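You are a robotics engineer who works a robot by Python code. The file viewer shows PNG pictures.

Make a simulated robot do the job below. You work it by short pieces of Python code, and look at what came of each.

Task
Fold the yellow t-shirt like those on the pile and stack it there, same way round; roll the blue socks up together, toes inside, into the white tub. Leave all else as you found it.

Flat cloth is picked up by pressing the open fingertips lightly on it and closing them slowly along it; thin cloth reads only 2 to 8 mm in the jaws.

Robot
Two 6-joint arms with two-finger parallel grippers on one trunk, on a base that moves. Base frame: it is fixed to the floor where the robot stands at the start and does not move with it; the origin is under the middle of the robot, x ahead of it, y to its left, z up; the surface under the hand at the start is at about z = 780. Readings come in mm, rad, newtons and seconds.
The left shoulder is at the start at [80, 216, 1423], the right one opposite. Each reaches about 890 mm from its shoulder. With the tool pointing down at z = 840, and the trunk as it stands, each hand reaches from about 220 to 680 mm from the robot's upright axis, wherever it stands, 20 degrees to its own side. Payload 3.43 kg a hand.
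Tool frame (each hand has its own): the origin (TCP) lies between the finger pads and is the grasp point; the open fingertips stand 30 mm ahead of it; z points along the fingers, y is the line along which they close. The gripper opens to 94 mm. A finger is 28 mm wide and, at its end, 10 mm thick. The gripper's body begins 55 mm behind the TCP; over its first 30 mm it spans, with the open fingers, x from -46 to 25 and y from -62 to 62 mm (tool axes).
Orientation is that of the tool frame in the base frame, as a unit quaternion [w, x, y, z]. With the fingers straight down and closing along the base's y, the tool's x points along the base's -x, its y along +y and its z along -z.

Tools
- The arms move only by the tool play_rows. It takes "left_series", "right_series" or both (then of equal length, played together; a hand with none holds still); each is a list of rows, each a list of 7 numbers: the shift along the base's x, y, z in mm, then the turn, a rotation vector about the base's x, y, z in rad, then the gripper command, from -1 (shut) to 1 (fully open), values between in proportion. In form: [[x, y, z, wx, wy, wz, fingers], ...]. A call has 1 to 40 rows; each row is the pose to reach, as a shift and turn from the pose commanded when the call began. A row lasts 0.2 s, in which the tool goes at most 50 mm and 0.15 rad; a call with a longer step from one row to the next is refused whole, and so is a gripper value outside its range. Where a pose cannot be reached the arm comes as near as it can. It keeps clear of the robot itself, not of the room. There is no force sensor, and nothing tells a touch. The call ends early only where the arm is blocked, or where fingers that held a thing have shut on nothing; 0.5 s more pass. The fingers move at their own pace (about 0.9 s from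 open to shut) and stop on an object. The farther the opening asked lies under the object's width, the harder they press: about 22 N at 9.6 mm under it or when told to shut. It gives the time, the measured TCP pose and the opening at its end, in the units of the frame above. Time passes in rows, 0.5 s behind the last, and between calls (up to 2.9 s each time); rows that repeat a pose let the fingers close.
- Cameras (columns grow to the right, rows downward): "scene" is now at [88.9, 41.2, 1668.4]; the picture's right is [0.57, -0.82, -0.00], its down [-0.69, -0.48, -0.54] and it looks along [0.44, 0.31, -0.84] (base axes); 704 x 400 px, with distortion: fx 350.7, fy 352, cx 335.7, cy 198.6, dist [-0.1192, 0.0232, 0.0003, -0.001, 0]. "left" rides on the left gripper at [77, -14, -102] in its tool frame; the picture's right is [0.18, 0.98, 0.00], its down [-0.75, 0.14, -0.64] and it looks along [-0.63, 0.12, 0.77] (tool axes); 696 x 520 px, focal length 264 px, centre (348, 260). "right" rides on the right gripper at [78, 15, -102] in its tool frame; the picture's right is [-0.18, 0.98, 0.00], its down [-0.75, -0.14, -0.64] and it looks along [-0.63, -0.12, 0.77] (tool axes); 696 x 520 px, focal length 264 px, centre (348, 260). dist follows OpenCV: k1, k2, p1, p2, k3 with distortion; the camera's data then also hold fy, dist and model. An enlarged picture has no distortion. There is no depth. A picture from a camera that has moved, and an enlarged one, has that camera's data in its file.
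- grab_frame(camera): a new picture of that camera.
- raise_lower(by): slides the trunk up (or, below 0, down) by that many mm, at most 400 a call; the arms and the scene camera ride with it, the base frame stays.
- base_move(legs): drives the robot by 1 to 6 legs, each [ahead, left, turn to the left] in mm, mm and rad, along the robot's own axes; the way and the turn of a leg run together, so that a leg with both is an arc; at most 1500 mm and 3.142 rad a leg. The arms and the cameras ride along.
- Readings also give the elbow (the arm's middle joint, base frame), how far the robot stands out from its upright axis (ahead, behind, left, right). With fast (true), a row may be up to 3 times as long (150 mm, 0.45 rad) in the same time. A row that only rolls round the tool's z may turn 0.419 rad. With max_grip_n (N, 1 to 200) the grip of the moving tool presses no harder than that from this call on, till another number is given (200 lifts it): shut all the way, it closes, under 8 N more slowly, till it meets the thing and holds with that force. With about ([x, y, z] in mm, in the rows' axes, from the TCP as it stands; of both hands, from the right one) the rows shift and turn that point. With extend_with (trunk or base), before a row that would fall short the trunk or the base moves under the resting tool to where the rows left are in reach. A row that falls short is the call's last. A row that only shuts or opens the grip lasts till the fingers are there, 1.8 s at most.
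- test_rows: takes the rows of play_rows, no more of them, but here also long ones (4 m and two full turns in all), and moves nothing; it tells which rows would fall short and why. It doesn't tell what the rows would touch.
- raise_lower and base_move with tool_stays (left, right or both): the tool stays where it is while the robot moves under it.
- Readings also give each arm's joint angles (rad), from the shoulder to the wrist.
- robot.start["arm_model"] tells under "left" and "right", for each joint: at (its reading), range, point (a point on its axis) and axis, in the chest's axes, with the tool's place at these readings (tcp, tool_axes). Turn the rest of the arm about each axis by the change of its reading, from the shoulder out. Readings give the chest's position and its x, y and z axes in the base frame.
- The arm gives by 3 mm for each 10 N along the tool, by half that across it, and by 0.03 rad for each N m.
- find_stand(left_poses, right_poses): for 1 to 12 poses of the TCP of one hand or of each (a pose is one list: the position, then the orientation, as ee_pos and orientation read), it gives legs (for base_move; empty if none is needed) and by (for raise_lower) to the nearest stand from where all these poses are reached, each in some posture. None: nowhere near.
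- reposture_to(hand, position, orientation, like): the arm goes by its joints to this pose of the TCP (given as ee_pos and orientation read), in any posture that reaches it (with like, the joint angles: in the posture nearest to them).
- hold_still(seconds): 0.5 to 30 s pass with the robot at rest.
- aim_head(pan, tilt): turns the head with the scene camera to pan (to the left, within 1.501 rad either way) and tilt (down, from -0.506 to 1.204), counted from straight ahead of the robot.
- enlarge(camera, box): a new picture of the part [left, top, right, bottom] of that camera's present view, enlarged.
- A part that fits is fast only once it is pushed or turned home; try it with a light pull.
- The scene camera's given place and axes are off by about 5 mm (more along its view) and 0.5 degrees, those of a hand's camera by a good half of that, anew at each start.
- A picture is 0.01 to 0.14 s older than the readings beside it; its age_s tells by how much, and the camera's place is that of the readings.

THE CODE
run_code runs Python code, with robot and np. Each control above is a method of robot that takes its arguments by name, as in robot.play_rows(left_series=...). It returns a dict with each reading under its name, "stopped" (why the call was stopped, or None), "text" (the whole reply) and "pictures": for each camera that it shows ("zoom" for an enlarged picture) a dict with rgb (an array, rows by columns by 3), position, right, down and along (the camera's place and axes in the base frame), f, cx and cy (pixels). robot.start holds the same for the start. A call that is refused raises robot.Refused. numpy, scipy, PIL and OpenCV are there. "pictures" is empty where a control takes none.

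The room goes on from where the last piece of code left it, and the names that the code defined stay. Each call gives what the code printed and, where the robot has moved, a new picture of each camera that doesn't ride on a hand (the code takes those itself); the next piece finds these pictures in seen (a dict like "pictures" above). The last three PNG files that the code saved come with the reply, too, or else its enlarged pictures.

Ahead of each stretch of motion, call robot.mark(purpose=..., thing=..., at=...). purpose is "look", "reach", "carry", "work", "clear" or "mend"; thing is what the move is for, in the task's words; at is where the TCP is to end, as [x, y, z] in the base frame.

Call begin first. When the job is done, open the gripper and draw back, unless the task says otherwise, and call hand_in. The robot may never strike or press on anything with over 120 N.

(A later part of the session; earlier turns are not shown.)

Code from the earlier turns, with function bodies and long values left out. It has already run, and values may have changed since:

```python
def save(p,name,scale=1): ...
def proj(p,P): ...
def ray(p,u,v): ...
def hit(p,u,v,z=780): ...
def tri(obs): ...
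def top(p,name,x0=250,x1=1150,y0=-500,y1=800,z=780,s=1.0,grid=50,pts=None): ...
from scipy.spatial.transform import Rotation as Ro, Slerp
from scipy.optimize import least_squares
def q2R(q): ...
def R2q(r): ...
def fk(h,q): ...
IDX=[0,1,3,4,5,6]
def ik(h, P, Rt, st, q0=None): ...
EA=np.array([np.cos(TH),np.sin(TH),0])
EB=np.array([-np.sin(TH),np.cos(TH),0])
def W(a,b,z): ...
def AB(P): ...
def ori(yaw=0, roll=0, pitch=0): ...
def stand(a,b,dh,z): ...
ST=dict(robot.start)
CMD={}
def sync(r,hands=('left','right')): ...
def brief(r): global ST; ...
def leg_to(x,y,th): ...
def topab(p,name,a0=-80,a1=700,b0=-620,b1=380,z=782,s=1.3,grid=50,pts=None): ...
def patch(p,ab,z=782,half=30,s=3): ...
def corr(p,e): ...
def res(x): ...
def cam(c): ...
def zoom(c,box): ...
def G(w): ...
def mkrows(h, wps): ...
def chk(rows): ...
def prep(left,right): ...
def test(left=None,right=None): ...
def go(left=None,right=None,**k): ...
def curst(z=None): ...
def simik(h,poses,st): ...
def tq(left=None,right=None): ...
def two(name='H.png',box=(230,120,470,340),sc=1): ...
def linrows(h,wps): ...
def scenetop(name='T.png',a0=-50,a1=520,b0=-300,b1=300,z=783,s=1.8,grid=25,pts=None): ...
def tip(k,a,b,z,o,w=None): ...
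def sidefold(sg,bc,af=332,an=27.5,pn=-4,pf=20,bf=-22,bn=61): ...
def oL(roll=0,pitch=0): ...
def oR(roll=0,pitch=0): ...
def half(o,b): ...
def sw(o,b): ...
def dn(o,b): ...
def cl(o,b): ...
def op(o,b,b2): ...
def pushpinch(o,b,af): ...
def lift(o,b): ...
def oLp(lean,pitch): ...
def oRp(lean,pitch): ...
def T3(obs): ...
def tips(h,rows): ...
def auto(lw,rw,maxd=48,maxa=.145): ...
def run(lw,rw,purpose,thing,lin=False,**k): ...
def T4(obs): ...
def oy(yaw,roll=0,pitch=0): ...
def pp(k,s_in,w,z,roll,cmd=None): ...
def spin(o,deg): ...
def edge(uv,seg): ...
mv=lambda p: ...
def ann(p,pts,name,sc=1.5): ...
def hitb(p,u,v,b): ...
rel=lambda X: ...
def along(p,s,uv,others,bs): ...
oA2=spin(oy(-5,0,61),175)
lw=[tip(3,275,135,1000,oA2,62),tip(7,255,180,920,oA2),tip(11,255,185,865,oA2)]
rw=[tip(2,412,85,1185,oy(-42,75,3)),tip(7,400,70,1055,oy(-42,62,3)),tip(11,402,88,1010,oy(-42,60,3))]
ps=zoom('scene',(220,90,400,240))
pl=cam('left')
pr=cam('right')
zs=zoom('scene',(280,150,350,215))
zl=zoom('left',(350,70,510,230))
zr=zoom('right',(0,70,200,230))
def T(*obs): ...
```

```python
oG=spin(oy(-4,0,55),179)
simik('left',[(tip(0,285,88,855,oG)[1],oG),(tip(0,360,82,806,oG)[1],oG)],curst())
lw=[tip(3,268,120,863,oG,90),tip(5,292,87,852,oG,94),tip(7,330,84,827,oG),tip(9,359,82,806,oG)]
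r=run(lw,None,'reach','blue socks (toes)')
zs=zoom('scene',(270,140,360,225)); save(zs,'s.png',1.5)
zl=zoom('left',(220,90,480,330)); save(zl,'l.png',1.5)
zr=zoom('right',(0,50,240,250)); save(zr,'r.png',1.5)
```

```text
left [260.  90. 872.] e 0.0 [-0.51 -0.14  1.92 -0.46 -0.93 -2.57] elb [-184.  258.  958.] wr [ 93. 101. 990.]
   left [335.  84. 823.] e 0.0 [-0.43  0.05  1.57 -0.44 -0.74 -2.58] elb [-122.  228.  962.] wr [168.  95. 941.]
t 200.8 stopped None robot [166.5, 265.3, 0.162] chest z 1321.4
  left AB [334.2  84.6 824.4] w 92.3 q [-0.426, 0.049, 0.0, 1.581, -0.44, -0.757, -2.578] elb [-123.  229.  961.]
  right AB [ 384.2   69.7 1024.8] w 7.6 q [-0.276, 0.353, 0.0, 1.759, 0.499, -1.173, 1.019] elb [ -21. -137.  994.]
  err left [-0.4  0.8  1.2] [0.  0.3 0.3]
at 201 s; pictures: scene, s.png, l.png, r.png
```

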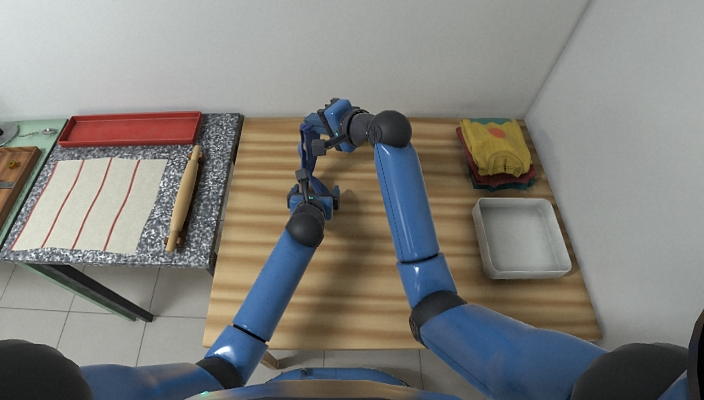

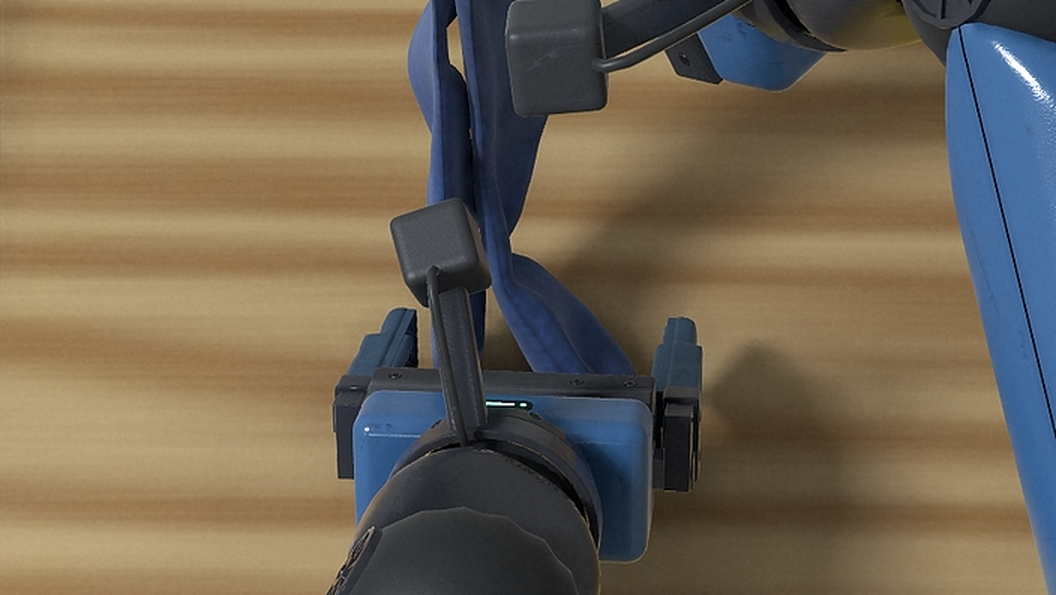

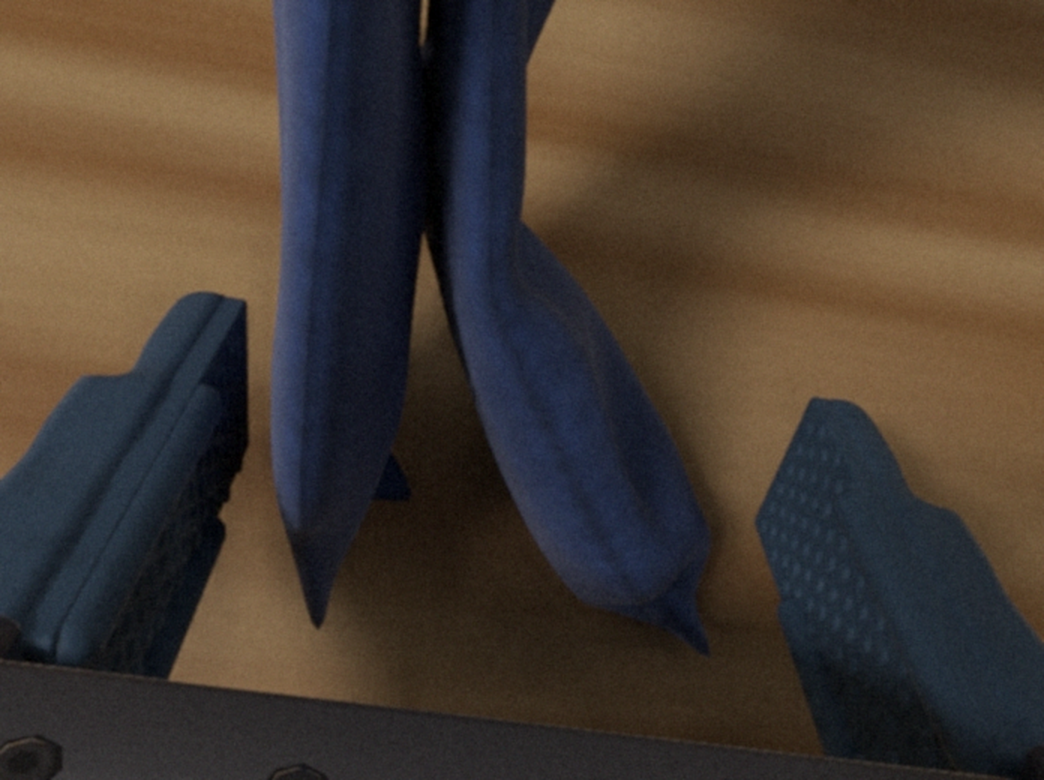

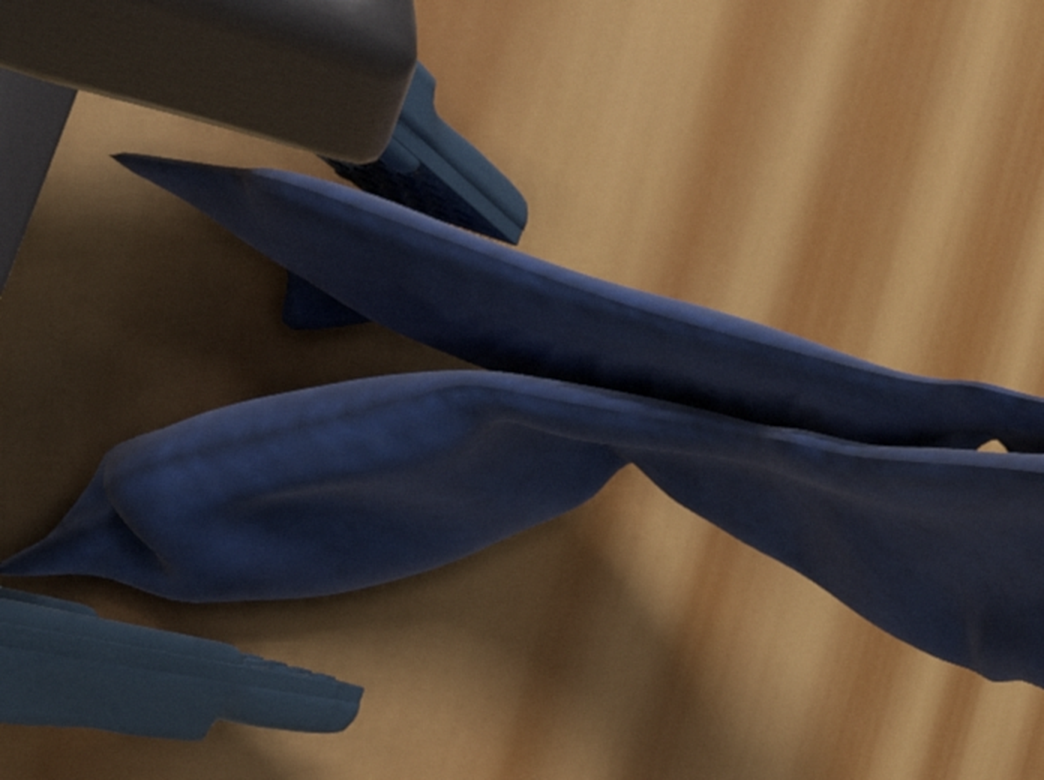

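```python
lw=[tip(2,358,80,804,oG,76),tip(8,357,73,803,oG,8),tip(9,357,73,803,oG,0),tip(11,357,73,803,oG,0)]
r=run(lw,None,'reach','blue socks (toes)',lin=True)
zs=zoom('scene',(270,140,360,225)); save(zs,'s.png',1.5)
zl=zoom('left',(220,90,480,330)); save(zl,'l.png',1.5)
zr=zoom('right',(0,50,240,250)); save(zr,'r.png',1.5)
```

```text
t 208.1 stopped None robot [166.5, 265.3, 0.162] chest z 1321.4
  left AB [331.5  76.1 821.2] w 7.0 q [-0.45, 0.054, 0.0, 1.566, -0.466, -0.759, -2.541] elb [-122.  227.  962.]
  right AB [ 384.    69.7 1024.9] w 7.6 q [-0.276, 0.353, 0.0, 1.759, 0.499, -1.173, 1.019] elb [ -21. -137.  994.]
  err left [-1.2  1.2  1. ] [0.  0.4 0.3]
at 209 s; pictures: scene, s.png, l.png, r.png
```

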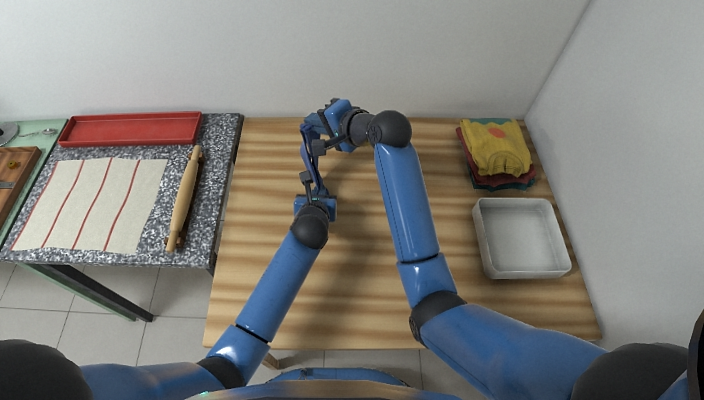

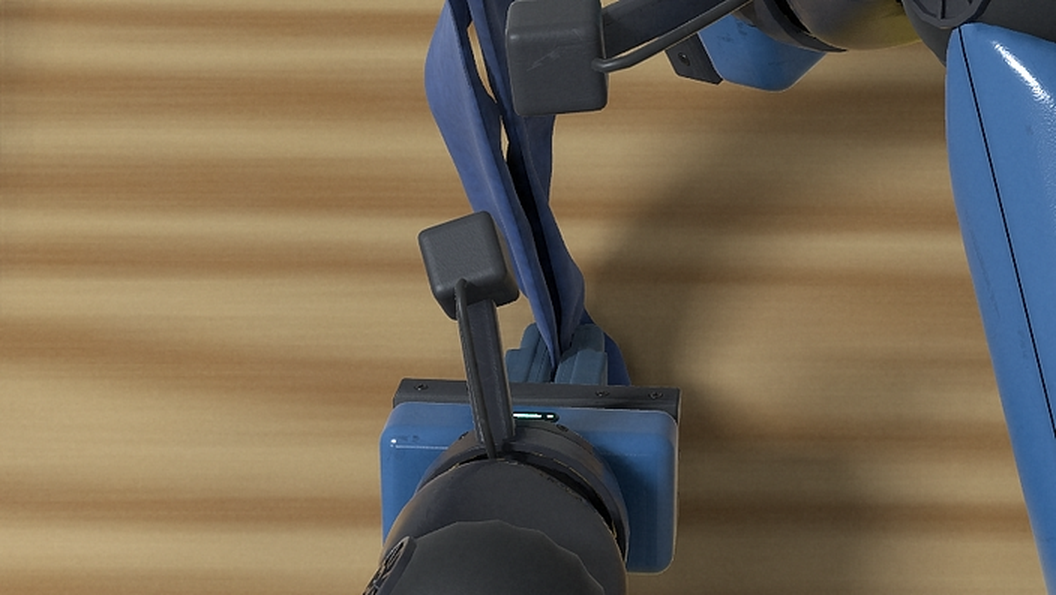

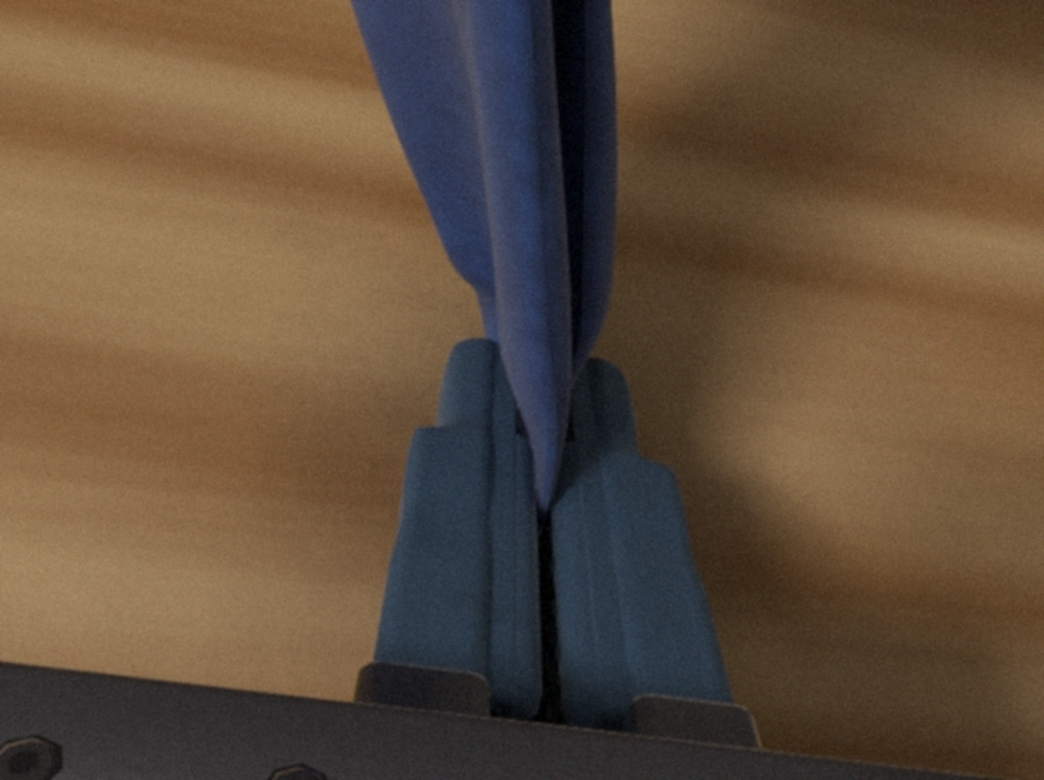

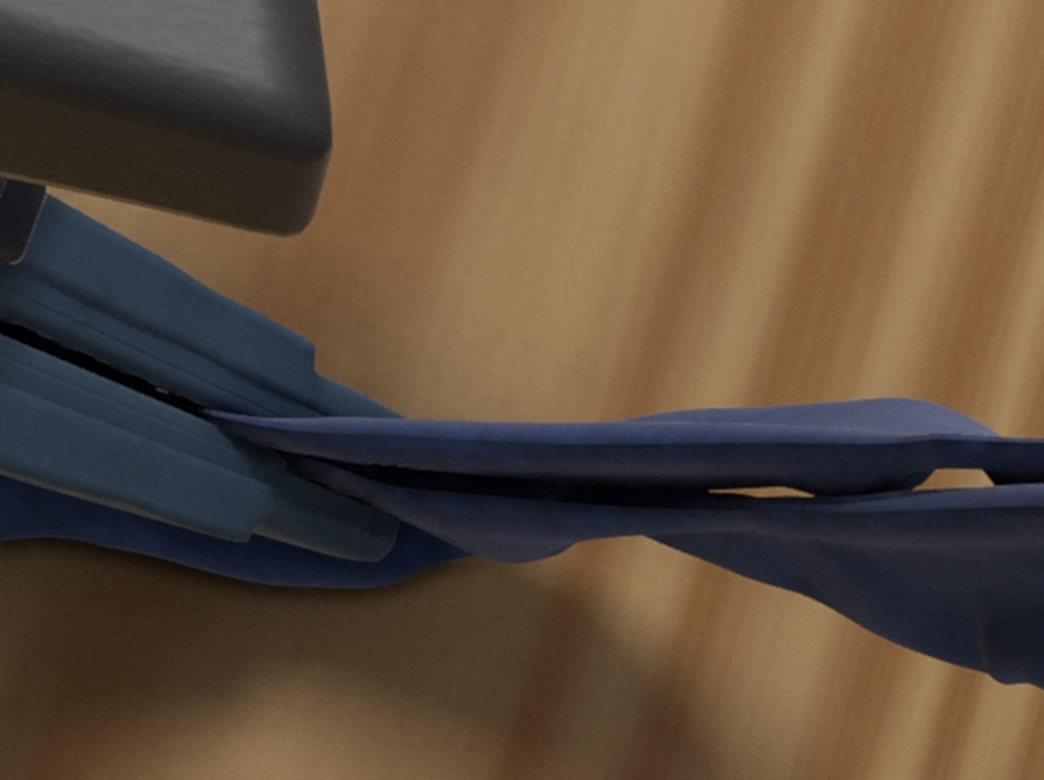

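```python
pr=cam('right'); save(pr,'r.png',1.5)
pl=cam('left'); save(pl,'l.png',1.5)
for uv in [(0,540),(150,562),(300,587),(400,582),(470,555)]: print(AB(hit(zr,uv[0]/1.5,uv[1]/1.5,785)).round(1))
for uv in [(585,310),(618,345),(628,383)]: print('s',AB(hit(zs,uv[0]/1.5,uv[1]/1.5,785)).round(1))
```

```text
[323.  48. 785.]
[340.5  50.3 785. ]
[361.3  52.3 785. ]
[376.6  58.6 785. ]
[387.3  68.8 785. ]
s [386.7  68.  785. ]
s [370.4  55.  785. ]
s [353.   51.1 785. ]
at 209 s; pictures: r.png, l.png
```

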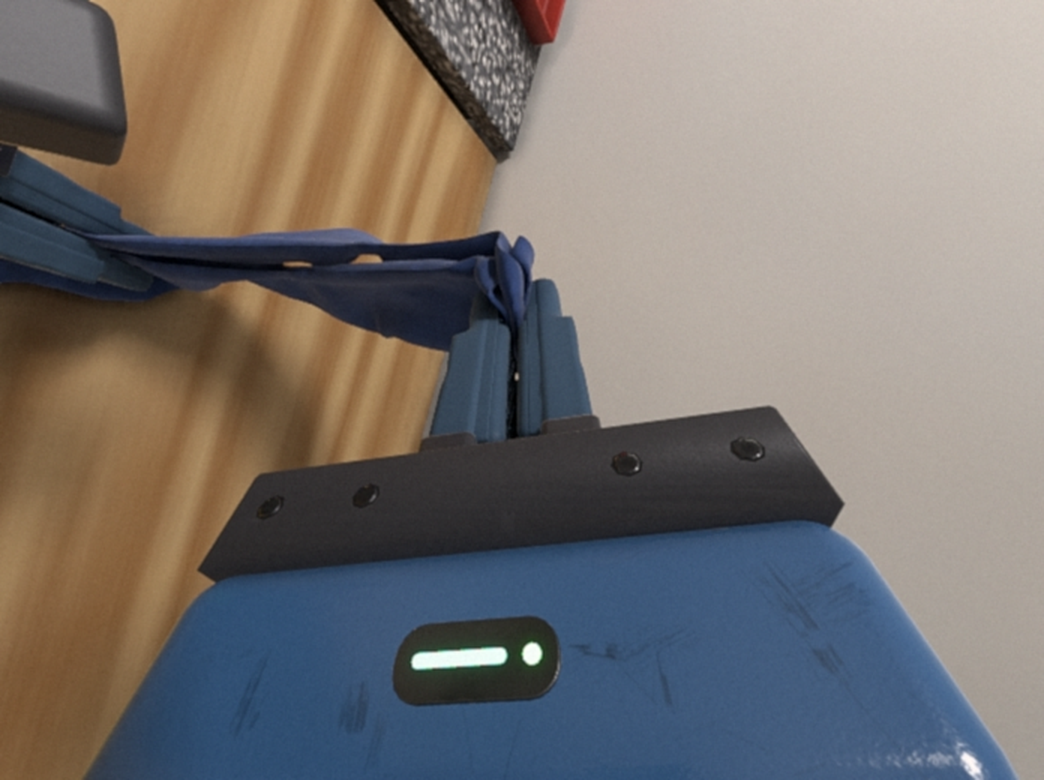

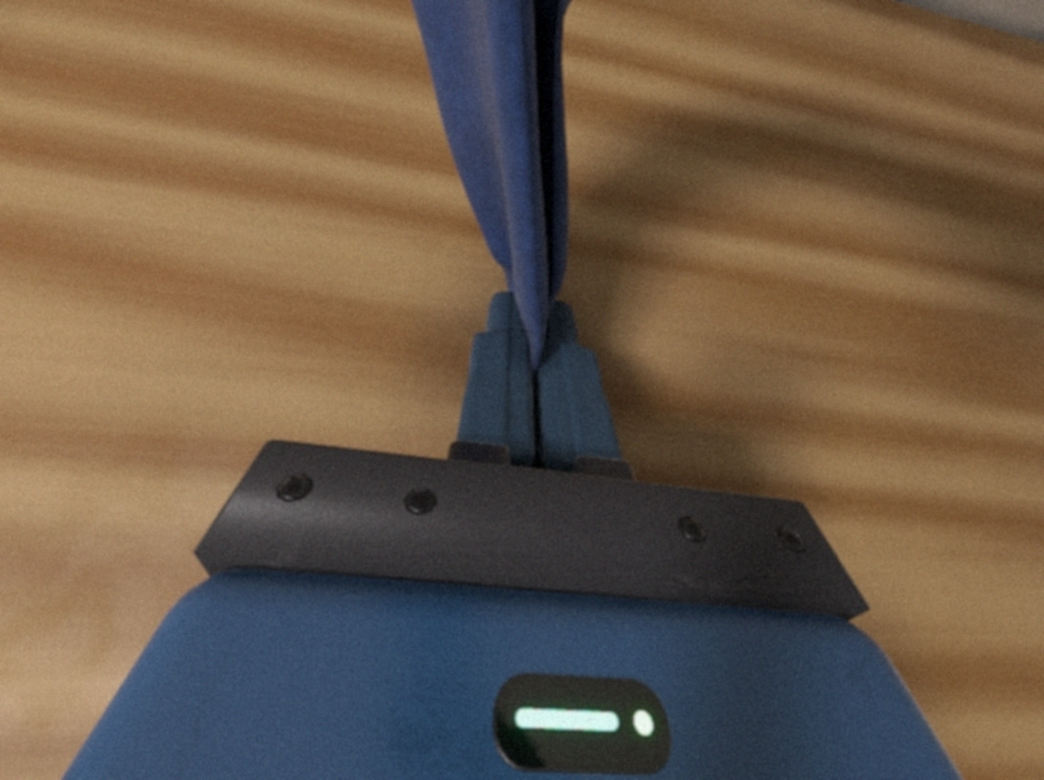

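```python
st=curst(); print(st, IDX)
def fkw(h,q,st):
    Rb=Ro.from_euler('z',st[2]).as_matrix(); o=np.array([st[0],st[1],st[3]])
    p,Rr,pts=fk(h,q); return Rb@p+o, Ro.from_matrix(Rb@Rr), pts@Rb.T+o
qn=np.array(ST['left_joint angles'])
p_,R_,_=fkw('left',qn,st)
print('model err',(p_-ST['left_ee_pos']).round(1),np.degrees((R_*q2R(ST['left_orientation']).inv()).as_rotvec()).round(2))
def solveA(tipP,q456,q0):
    def f(x):
        q=np.array([x[0],x[1],0,x[2],*q456]); p,R,_=fkw('left',q,st); return p+30*R.apply([0,0,1])-tipP
    r=least_squares(f,[q0[0],q0[1],q0[3]]); q=np.array([r.x[0],r.x[1],0,r.x[2],*q456]); p,R,pts=fkw('left',q,st)
    return q,p,R,pts
def dirinfo(R):
    z=R.apply([0,0,1]); za,zb=z@EA,z@EB
    yaw=np.degrees(np.arctan2(zb,za)); el=np.degrees(np.arcsin(z[2]))
    right=np.cross(z,[0,0,1]); right/=np.linalg.norm(right); upv=np.cross(right,z)
    x=R.apply([1,0,0]); th=np.degrees(np.arctan2(-x@right,x@upv))
    return yaw,el,th,z,right,upv
for z0 in (965,):
  for q4 in (-.47,0,.8,1.57,2.3,2.75):
    q,p,R,pts=solveA(W(430,120,z0),(q4,-.2,-2.54),qn)
    print(q.round(2),np.round(dirinfo(R)[:3],1),'elb',AB(pts[3]).round(),'wr',AB(pts[5]).round())
print(np.round(dirinfo(CMD['left'][1])[:3],1))
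zr=zoom('right',(200,120,400,270)); save(zr,'r.png',1.5)
zs=zoom('scene',(285,110,345,180)); save(zs,'s.png',1.5)
```

```text
(167.4, 265.2, np.float64(0.162912942195151), 1321.4) [0, 1, 3, 4, 5, 6]
model err [-0.  -0.4  0.8] [-0.08 -0.11 -0.04]
[-0.24  0.07  0.    1.64 -0.47 -0.2  -2.54] [-9.1 -1.8  7.8] elb [-112.  236.  963.] wr [198. 157. 973.]
[-0.21  0.07  0.    1.65  0.   -0.2  -2.54] [-12.3  -2.5  34.5] elb [-111.  238.  963.] wr [201. 170. 975.]
[-0.16  0.07  0.    1.63  0.8  -0.2  -2.54] [-17.4  -0.6  79.8] elb [-110.  241.  963.] wr [206. 190. 967.]
[-0.13  0.08  0.    1.56  1.57 -0.2  -2.54] [-19.5   4.  123.6] elb [-107.  242.  963.] wr [209. 198. 949.]
[-0.15  0.09  0.    1.5   2.3  -0.2  -2.54] [-17.7   8.3 165.6] elb [-106.  241.  964.] wr [208. 191. 931.]
[-0.18  0.09  0.    1.47  2.75 -0.2  -2.54] [ -15.1   10.1 -168.3] elb [-105.  239.  964.] wr [207. 180. 924.]
[ -4. -35.   1.]
at 209 s; pictures: r.png, s.png
```

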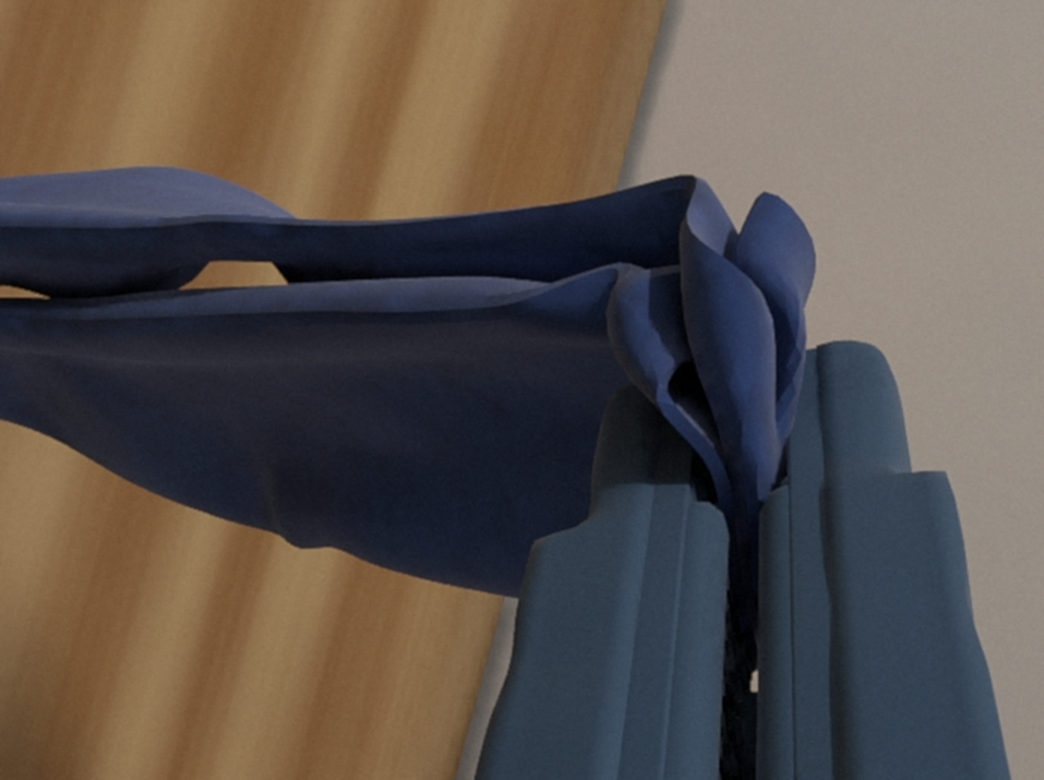

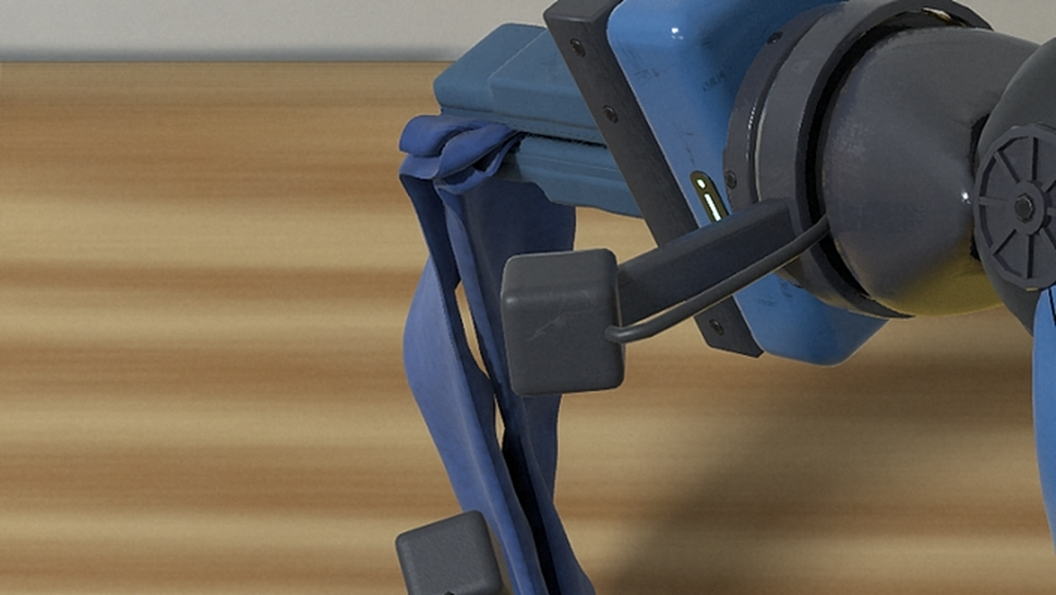

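```python
c1=T((zs,403,172),(zr,693,180)); c2=T((zs,438,187),(zr,620,267)); c3=T((zs,520,135),(zr,740,520))
print(c1,c2,c3)
pB,RB=CMD['right'][0],CMD['right'][1]; pA,RA=CMD['left'][0],CMD['left'][1]
for c in (c1,c2,c3): print('in B tool',RB.inv().apply(W(*c[0])-pB).round(1))
zl=zoom('left',(220,90,480,330)); zr2=zoom('right',(0,50,240,250))
e1=T((zl,545,515),(zr2,200,411)); print(e1,'in A tool',RA.inv().apply(W(*e1[0])-pA).round(1))
ent1=pA+RA.apply([14,0,-6]); ent2=pA+RA.apply([14,0,12])
print('len1',np.linalg.norm(W(*c1[0])-ent1),'len2',np.linalg.norm(W(*c2[0])-ent2))
anc=pB+RB.apply([14,0,18]); print(np.linalg.norm(W(*c1[0])-anc),np.linalg.norm(W(*c2[0])-anc),np.linalg.norm(anc-ent1))
```

```text
(array([ 373.9,  110.1, 1009. ]), [[0.9, -1.3], [-2.5, -3.7]]) (array([ 374.3,  101.6, 1003.1]), [[1.1, -1.5], [-2.8, -4.3]]) (array([ 369.3,   79.2, 1026.4]), [[1.2, -0.4], [-0.1, -3.6]])
in B tool [35.7 -0.4 27.5]
in B tool [30.  -8.8 25.4]
in B tool [17.5  0.8 -3.3]
(array([326.3,  76.8, 847.4]), [[-0.2, -1.4], [-1.8, -0.2]]) in A tool [ 18.7  -1.3 -20.8]
len1 181.52808859909464 len2 182.0633791569446
23.67049940537412 19.712108113218306 187.25045498608617
at 209 s; pictures: 425_zoom.png, 426_zoom.png
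```

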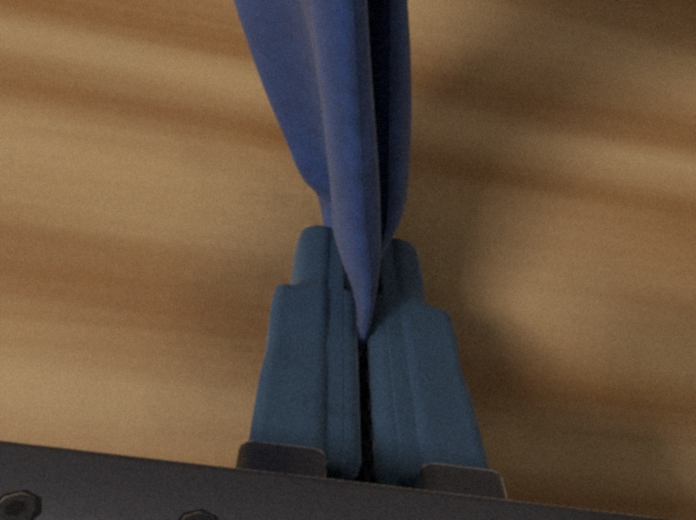

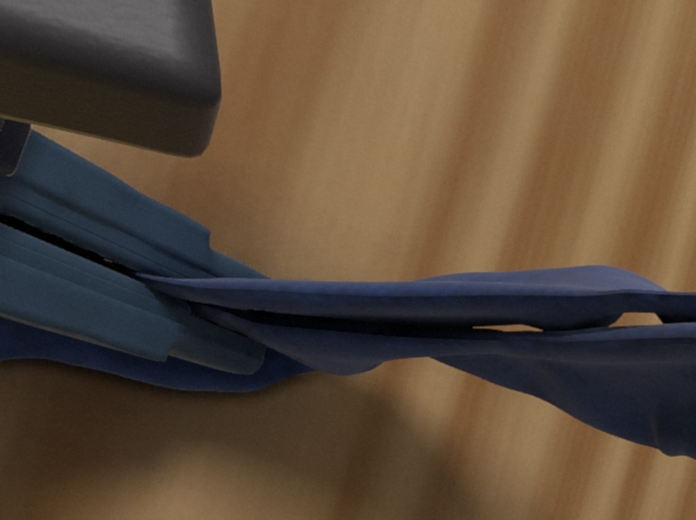

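```python
def string(theta,psi,L,ax0,axB,t=5.):
    # returns (right,up) offset of the far end; theta: CCW roll, psi: tail direction from up toward right (deg)
    V=[np.array([0.,14.])]; hx,hy=15.,17.
    sg=[(1,1),(1,-1),(-1,-1),(-1,1)]
    for i in range(12):
        g=t*(i//4)+1.0
        V.append(np.array([sg[i%4][0]*(hy+g),sg[i%4][1]*(hx+g)]))
    n=max(0,int((theta+psi)//90)); used=sum(np.linalg.norm(V[i+1]-V[i]) for i in range(n))
    c,s=np.cos(np.radians(theta)),np.sin(np.radians(theta)); v=np.array([c*V[n][0]-s*V[n][1],s*V[n][0]+c*V[n][1]])
    l=np.sqrt(L*L-(axB-ax0)**2)-used
    return v+l*np.array([np.sin(np.radians(psi)),np.cos(np.radians(psi))]),l
ANC=np.array([14,0,18.])
def rowsfrom(h,poses,g=None):
    p0,r0,g0=CMD[h]
    return np.array([np.r_[p-p0,(R*r0.inv()).as_rotvec(),g0 if g is None else g[i]] for i,(p,R) in enumerate(poses)])
# present B anchor in A's cross-section frame
yw,el,th,z,rt,upv=dirinfo(RA); tipA=pA+30*z; d=anc-tipA
print('now: axial',d@z,'right',d@rt,'up',d@upv)
psi0=np.degrees(np.arctan2(d@rt,d@upv-14)); ax_0=d@z
ss=lambda s: s*s*(3-2*s)
N=15; PA=[];PB=[]; q=qn.copy(); t0=tipA; t1=W(430,120,965); oB1=oy(-20,68,0)
from scipy.spatial.transform import Slerp
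sl=Slerp([0,1],Ro.concatenate([RB,oB1]))
for k in range(1,N+1):
    s=ss(k/N); sz=ss(min(1,k/N*1.1)); sxy=ss(max(0,(k-1.5)/(N-1.5)))
    tp=t0+(t1-t0)*np.array([sxy,sxy,sz])
    q456=(qn[4]+(-.35-qn[4])*s,qn[5]+(-.2-qn[5])*s,qn[6]+(-2.1-qn[6])*s)
    q,p,R,pts=solveA(tp,q456,q); yw,el,th,z,rt,upv=dirinfo(R)
    psi=psi0+(82-psi0)*s; axB=ax_0+(-50-ax_0)*s; L=187+9*s
    v,l=string(th,psi,L,-36,axB); an=tp+z*axB+rt*v[0]+upv*v[1]; Rb_=sl(s)
    PA.append((p,R)); PB.append((an-Rb_.apply(ANC),Rb_))
    print(k,AB(tp).round(),np.round([yw,el,th,psi,l]),'B',AB(PB[-1][0]).round())
rl,rr=rowsfrom('left',PA),rowsfrom('right',PB)
print(chk(rl),chk(rr)); print(robot.test_rows(left_series=rl.tolist(),right_series=rr.tolist())['text'][:500])
simik('right',PB[::3]+PB[-1:],st)
```

```text
now: axial -100.30024412149798 right -18.714029749027564 up 188.88949653672574
1 [357.  73. 805.] [ -4. -35.   2.  -5. 176.] B [ 385.   66. 1027.]
2 [357.  73. 812.] [ -5. -34.   3.  -2. 177.] B [ 382.   57. 1035.]
3 [360.  75. 823.] [ -6. -32.   6.   3. 178.] B [ 379.   44. 1046.]
4 [364.  77. 837.] [ -7. -29.   9.   9. 180.] B [ 374.   28. 1058.]
5 [369.  81. 852.] [ -8. -26.  13.  17. 182.] B [ 368.   11. 1069.]
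6 [376.  85. 869.] [ -8. -23.  17.  25. 184.] B [ 361.   -8. 1077.]
7 [383.  90. 887.] [ -9. -19.  21.  34. 186.] B [ 354.  -25. 1080.]
8 [391.  95. 905.] [ -9. -16.  25.  42. 188.] B [ 347.  -41. 1079.]
9 [400. 100. 922.] [ -9. -12.  28.  51. 190.] B [ 344.  -54. 1073.]
10 [407. 105. 937.] [-10.  -9.  31.  59. 174.] B [ 343.  -62. 1065.]
11 [415. 110. 949.] [-10.  -7.  34.  67. 175.] B [ 345.  -67. 1056.]
12 [421. 114. 959.] [-10.  -4.  37.  73. 176.] B [ 349.  -69. 1045.]
13 [426. 117. 964.] [-10.  -3.  38.  78. 177.] B [ 354.  -69. 1035.]
14 [429. 119. 965.] [-10.  -2.  39.  81. 177.] B [ 358.  -69. 1026.]
15 [430. 120. 965.] [-10.  -2.  40.  82. 177.] B [ 359.  -69. 1022.]
(np.float64(18.4), np.float64(0.089)) (np.float64(21.5), np.float64(0.041))
every row is in reach
   right [ 385.   66. 1027.] e 0.0 [-0.27  0.36  1.76  0.51 -1.19  1.01] elb [ -18. -138.  996.] wr [ 263.  -63. 1129.]
   right [ 374.   28. 1058.] e 0.0 [-0.16  0.36  1.85  0.64 -1.33  0.95] elb [ -13. -154.  996.] wr [ 260. -111. 1156.]
   right [ 354.  -25. 1080.] e 0.0 [-0.01  0.36  1.91  0.85 -1.49  0.85] elb [ -12. -179.  996.] wr [ 254. -179. 1172.]
   right [ 343.  -62. 1065.] e 0.0 [ 0.11  0.35  1.84  1.04 -1.56  0.69] elb [ -17. -198.  994.] wr [ 261. -230. 1149.]
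   right [ 354.  -69. 1035.] e 0.0 [ 0.14  0.37  1.68  1.12 -1.57  0.53] elb [  -9. -203.  998.] wr [ 286. -246. 1113.]
   right [ 359.  -69. 1022.] e 0.0 [ 0.14  0.38  1.62  1.14 -1.56  0.48] elb [  -6. -204.  999.] wr [ 294. -247. 1099.]
at 209 s; pictures: scene
```

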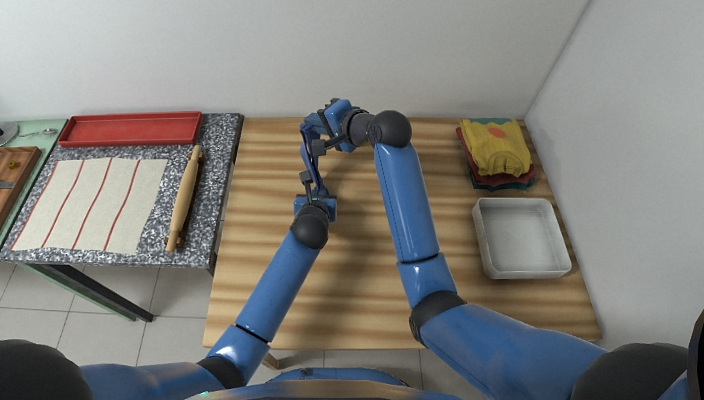

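```python
robot.mark(purpose='work',thing='blue socks',at=PA[-1][0].round().tolist())
r=go(rl,rr)
def look3(sb=(270,90,400,200),lb=(200,80,520,330),rb=(150,40,520,330)):
    global zs,zl,zr
    zs=zoom('scene',sb); save(zs,'s.png',1.5)
    zl=zoom('left',lb); save(zl,'l.png',1.5)
    zr=zoom('right',rb); save(zr,'r.png',1.5)
look3()
```

```text
t 212.0 stopped None robot [166.5, 265.3, 0.162] chest z 1321.4
  left AB [399.8 125.8 967.2] w 6.8 q [-0.237, 0.07, 0.0, 1.662, -0.347, -0.218, -2.103] elb [-113.  237.  963.]
  right AB [ 359.1  -67.9 1022.4] w 7.6 q [0.136, 0.382, 0.0, 1.623, 1.136, -1.555, 0.48] elb [  -6. -203.  999.]
  err left [-0.8  0.5  1.1] [-0.   0.5  0.2]
  err right [-0.2  0.8  0.3] [-0.   0.  -0.1]
at 212 s; pictures: scene, s.png, l.png, r.png
```

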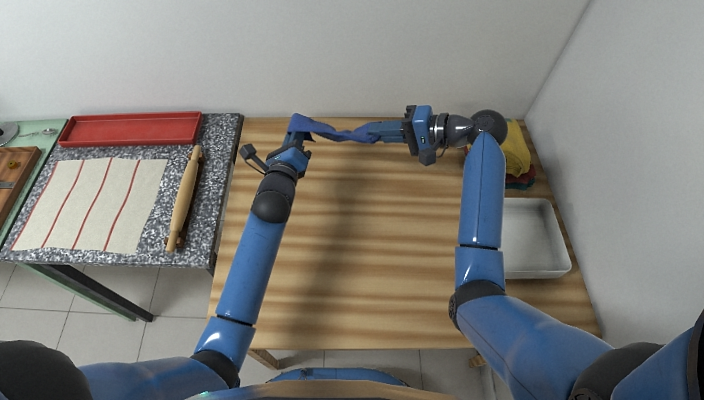

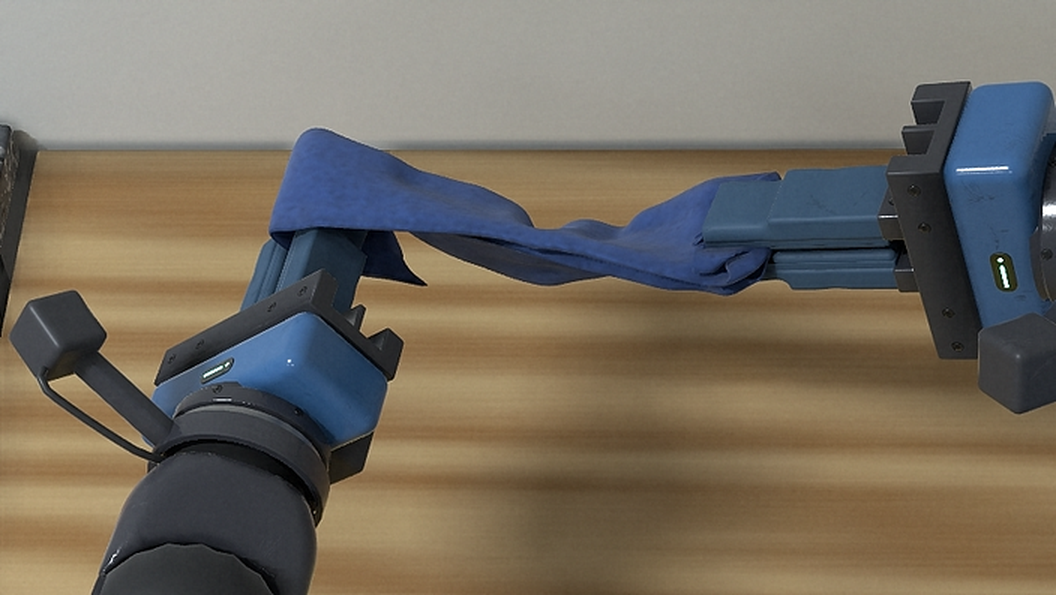

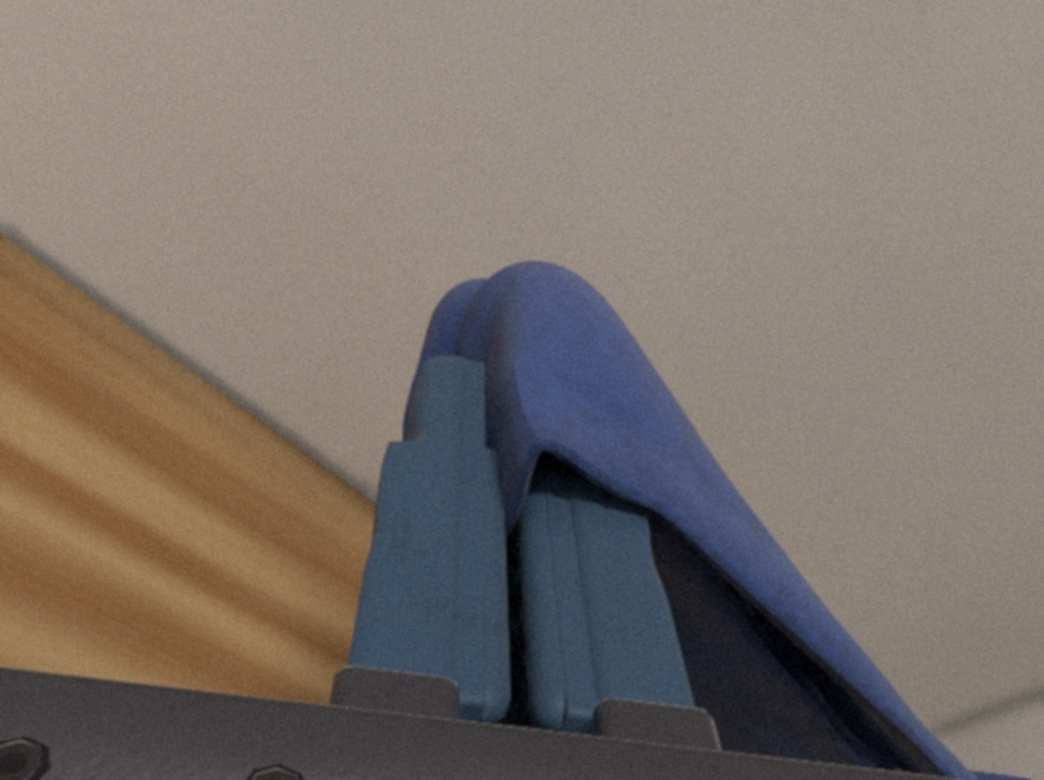

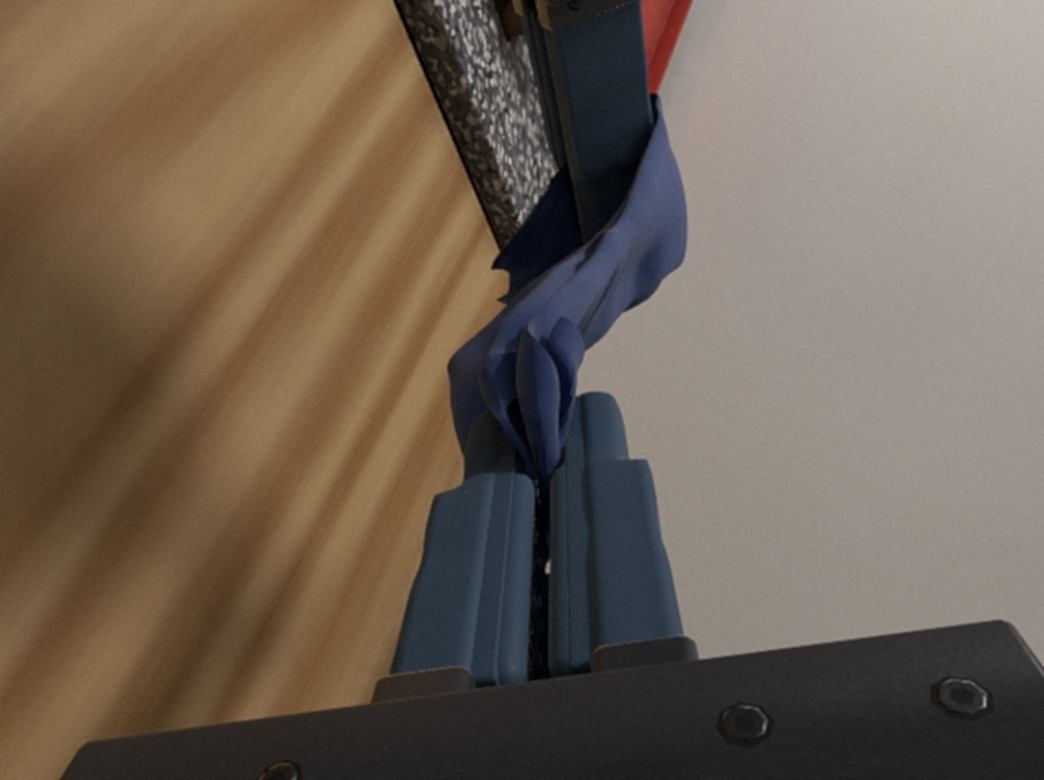

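```python
WS=dict(q=q.copy(),tp=t1.copy(),psi=82.,axB=-50.,L=196.,oB=oB1,th=40.)
def plan(N,q456,tp1,psi,axB,L,oB=None,ease=True):
    global PA,PB,WN
    PA=[];PB=[]; q=WS['q'].copy(); oB=WS['oB'] if oB is None else oB
    sl=Slerp([0,1],Ro.concatenate([WS['oB'],oB])); thp=WS['th']
    w=np.minimum(1,np.minimum(np.arange(1,N+1),np.arange(N,0,-1))/2.) if ease else np.ones(N); S=np.cumsum(w)/w.sum()
    for s in S:
        tp=WS['tp']+(tp1-WS['tp'])*s; qq=WS['q'][4:]+(np.array(q456)-WS['q'][4:])*s
        q,p,R,pts=solveA(tp,qq,q); yw,el,th,z,rt,upv=dirinfo(R)
        th=thp+((th-thp+180)%360-180); thp=th
        ps_=WS['psi']+(psi-WS['psi'])*s; ax=WS['axB']+(axB-WS['axB'])*s; LL=WS['L']+(L-WS['L'])*s
        v,l=string(th,ps_,LL,-36,ax); an=tp+z*ax+rt*v[0]+upv*v[1]; Rb_=sl(s)
        PA.append((p,R)); PB.append((an-Rb_.apply(ANC),Rb_))
    WN=dict(q=q.copy(),tp=tp,psi=psi,axB=axB,L=L,oB=oB,th=th)
    print('end',q.round(2),np.round([yw,el,th,l]),'B',AB(PB[-1][0]).round())
    rl,rr=rowsfrom('left',PA),rowsfrom('right',PB)
    print(chk(rl),chk(rr),robot.test_rows(left_series=rl.tolist(),right_series=rr.tolist())['text'][:300])
    return rl,rr
rl,rr=plan(14,(1.35,-.2,-2.1),W(430,120,945),78,-45,198)
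robot.mark(purpose='work',thing='blue socks',at=PA[-1][0].round().tolist())
r=go(rl,rr); WS=WN
look3()
```

```text
end [-0.14  0.08  0.    1.54  1.35 -0.2  -2.1 ] [-19.   0. 137. 148.] B [ 348.  -20. 1006.]
(np.float64(1.9), np.float64(0.131)) (np.float64(4.7), np.float64(0.0)) every row is in reach
t 215.1 stopped None robot [166.5, 265.3, 0.162] chest z 1321.4
  left AB [401.1 131.2 945.5] w 6.8 q [-0.133, 0.077, 0.0, 1.55, 1.339, -0.208, -2.084] elb [-108.  243.  963.]
  right AB [ 348.1  -19.7 1006.5] w 7.6 q [0.037, 0.328, 0.0, 1.655, 1.093, -1.461, 0.501] elb [ -23. -185.  990.]
  err left [-0.8  1.2  0.7] [-0.2  0.1 -0.2]
  err right [0.5 0.2 0.4] [-0.1  0.1 -0.2]
at 215 s; pictures: scene, s.png, l.png, r.png
```

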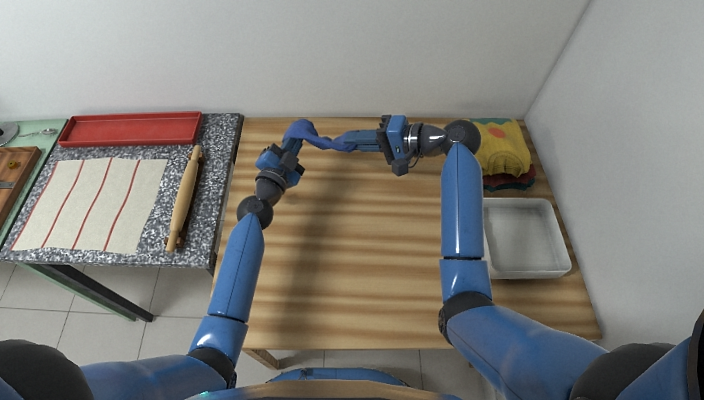

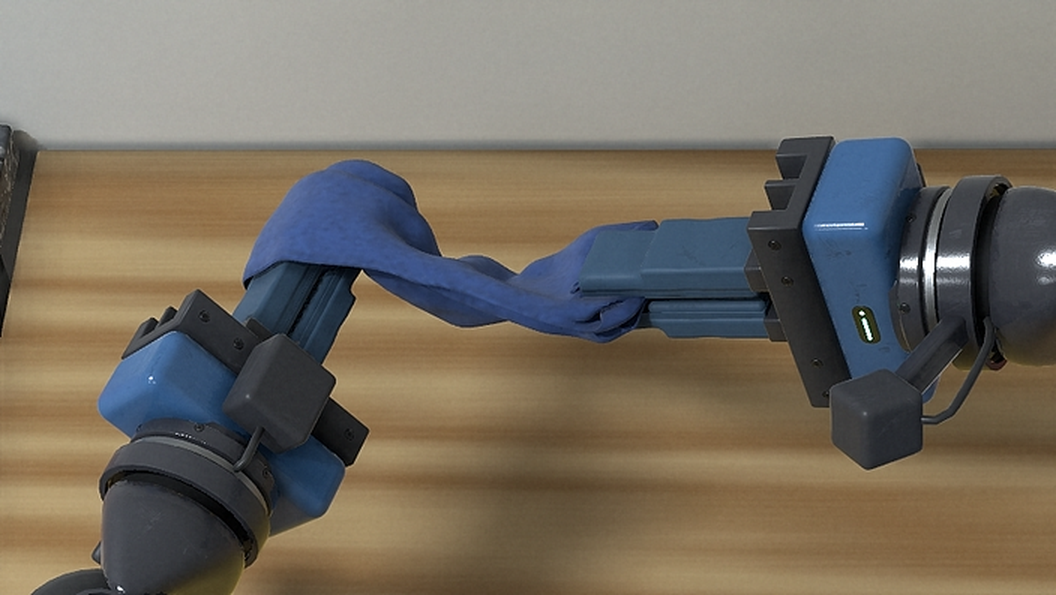

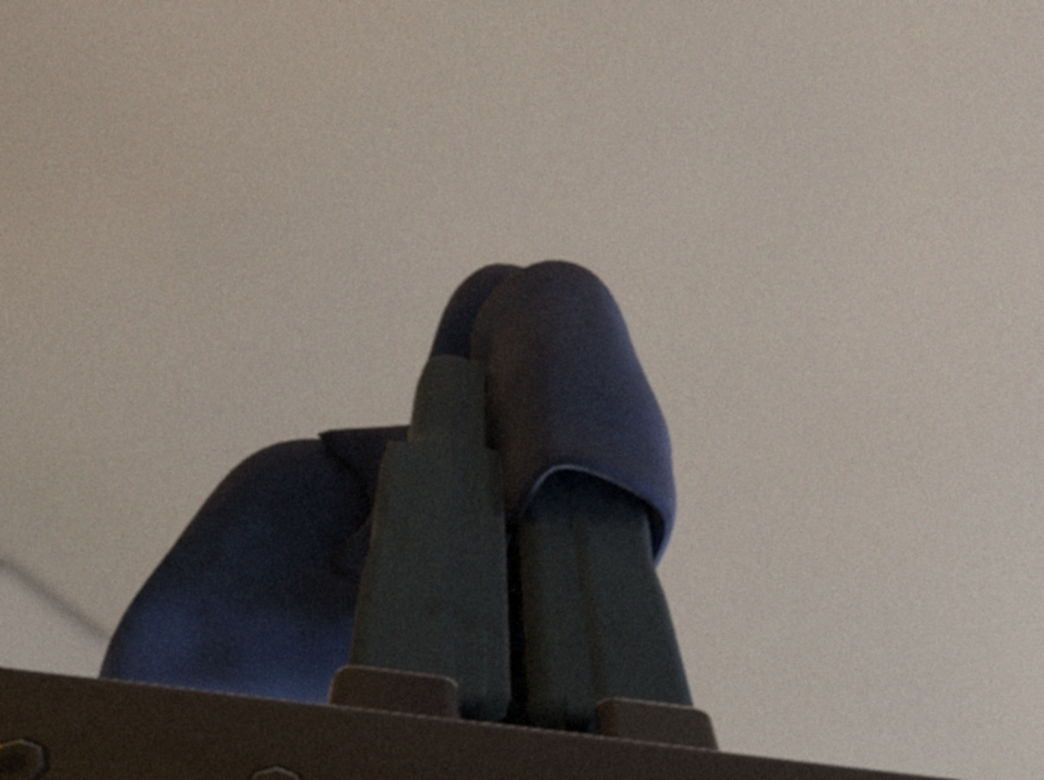

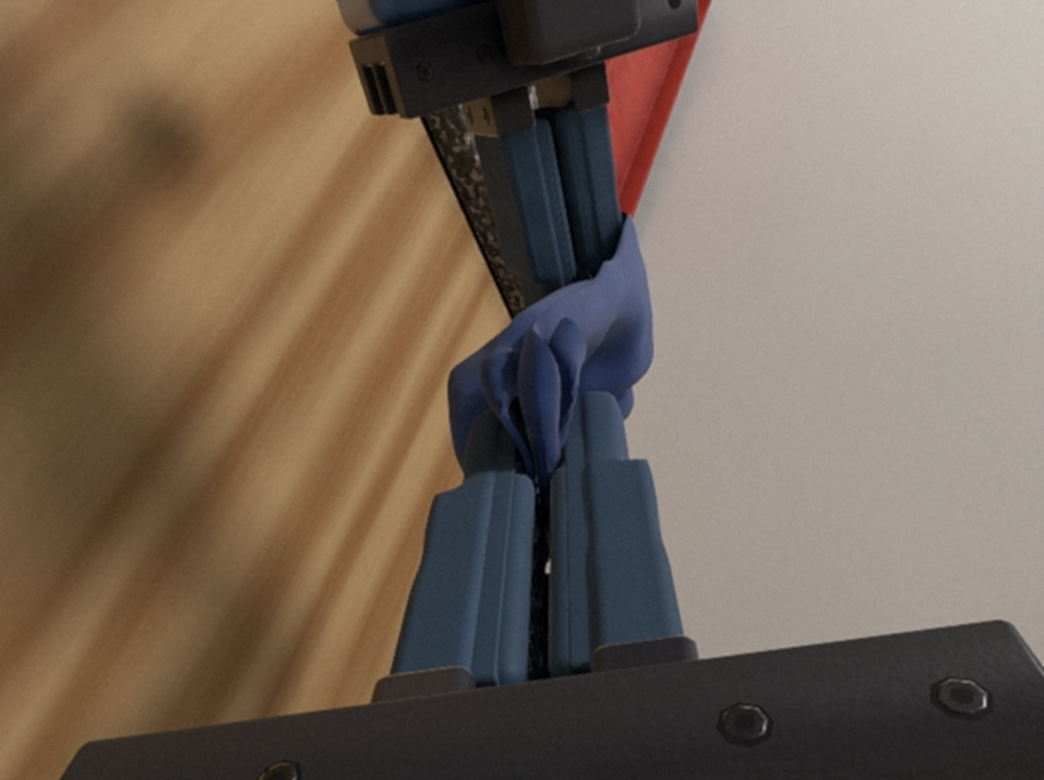

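```python
print('left cam',AB(zl['position']).round(),proj(zs,zl['position'])*1.5,'right cam',AB(zr['position']).round(),proj(zs,zr['position'])*1.5)
ps=zoom('scene',(220,100,360,240)); save(ps,'s.png',1.5)
print(proj(ps,zl['position'])*1.5)
pr=cam('right'); save(pr,'r.png',1.5); print(proj(pr,zl['position'])*1.5)
```

```text
left cam [322. 204. 878.] [149.0137 512.7906] right cam [ 246.  -78. 1059.] [860.6139 392.5309]
[424.4989 361.4789]
[422.6604  25.9685]
at 215 s; pictures: s.png, r.png
```

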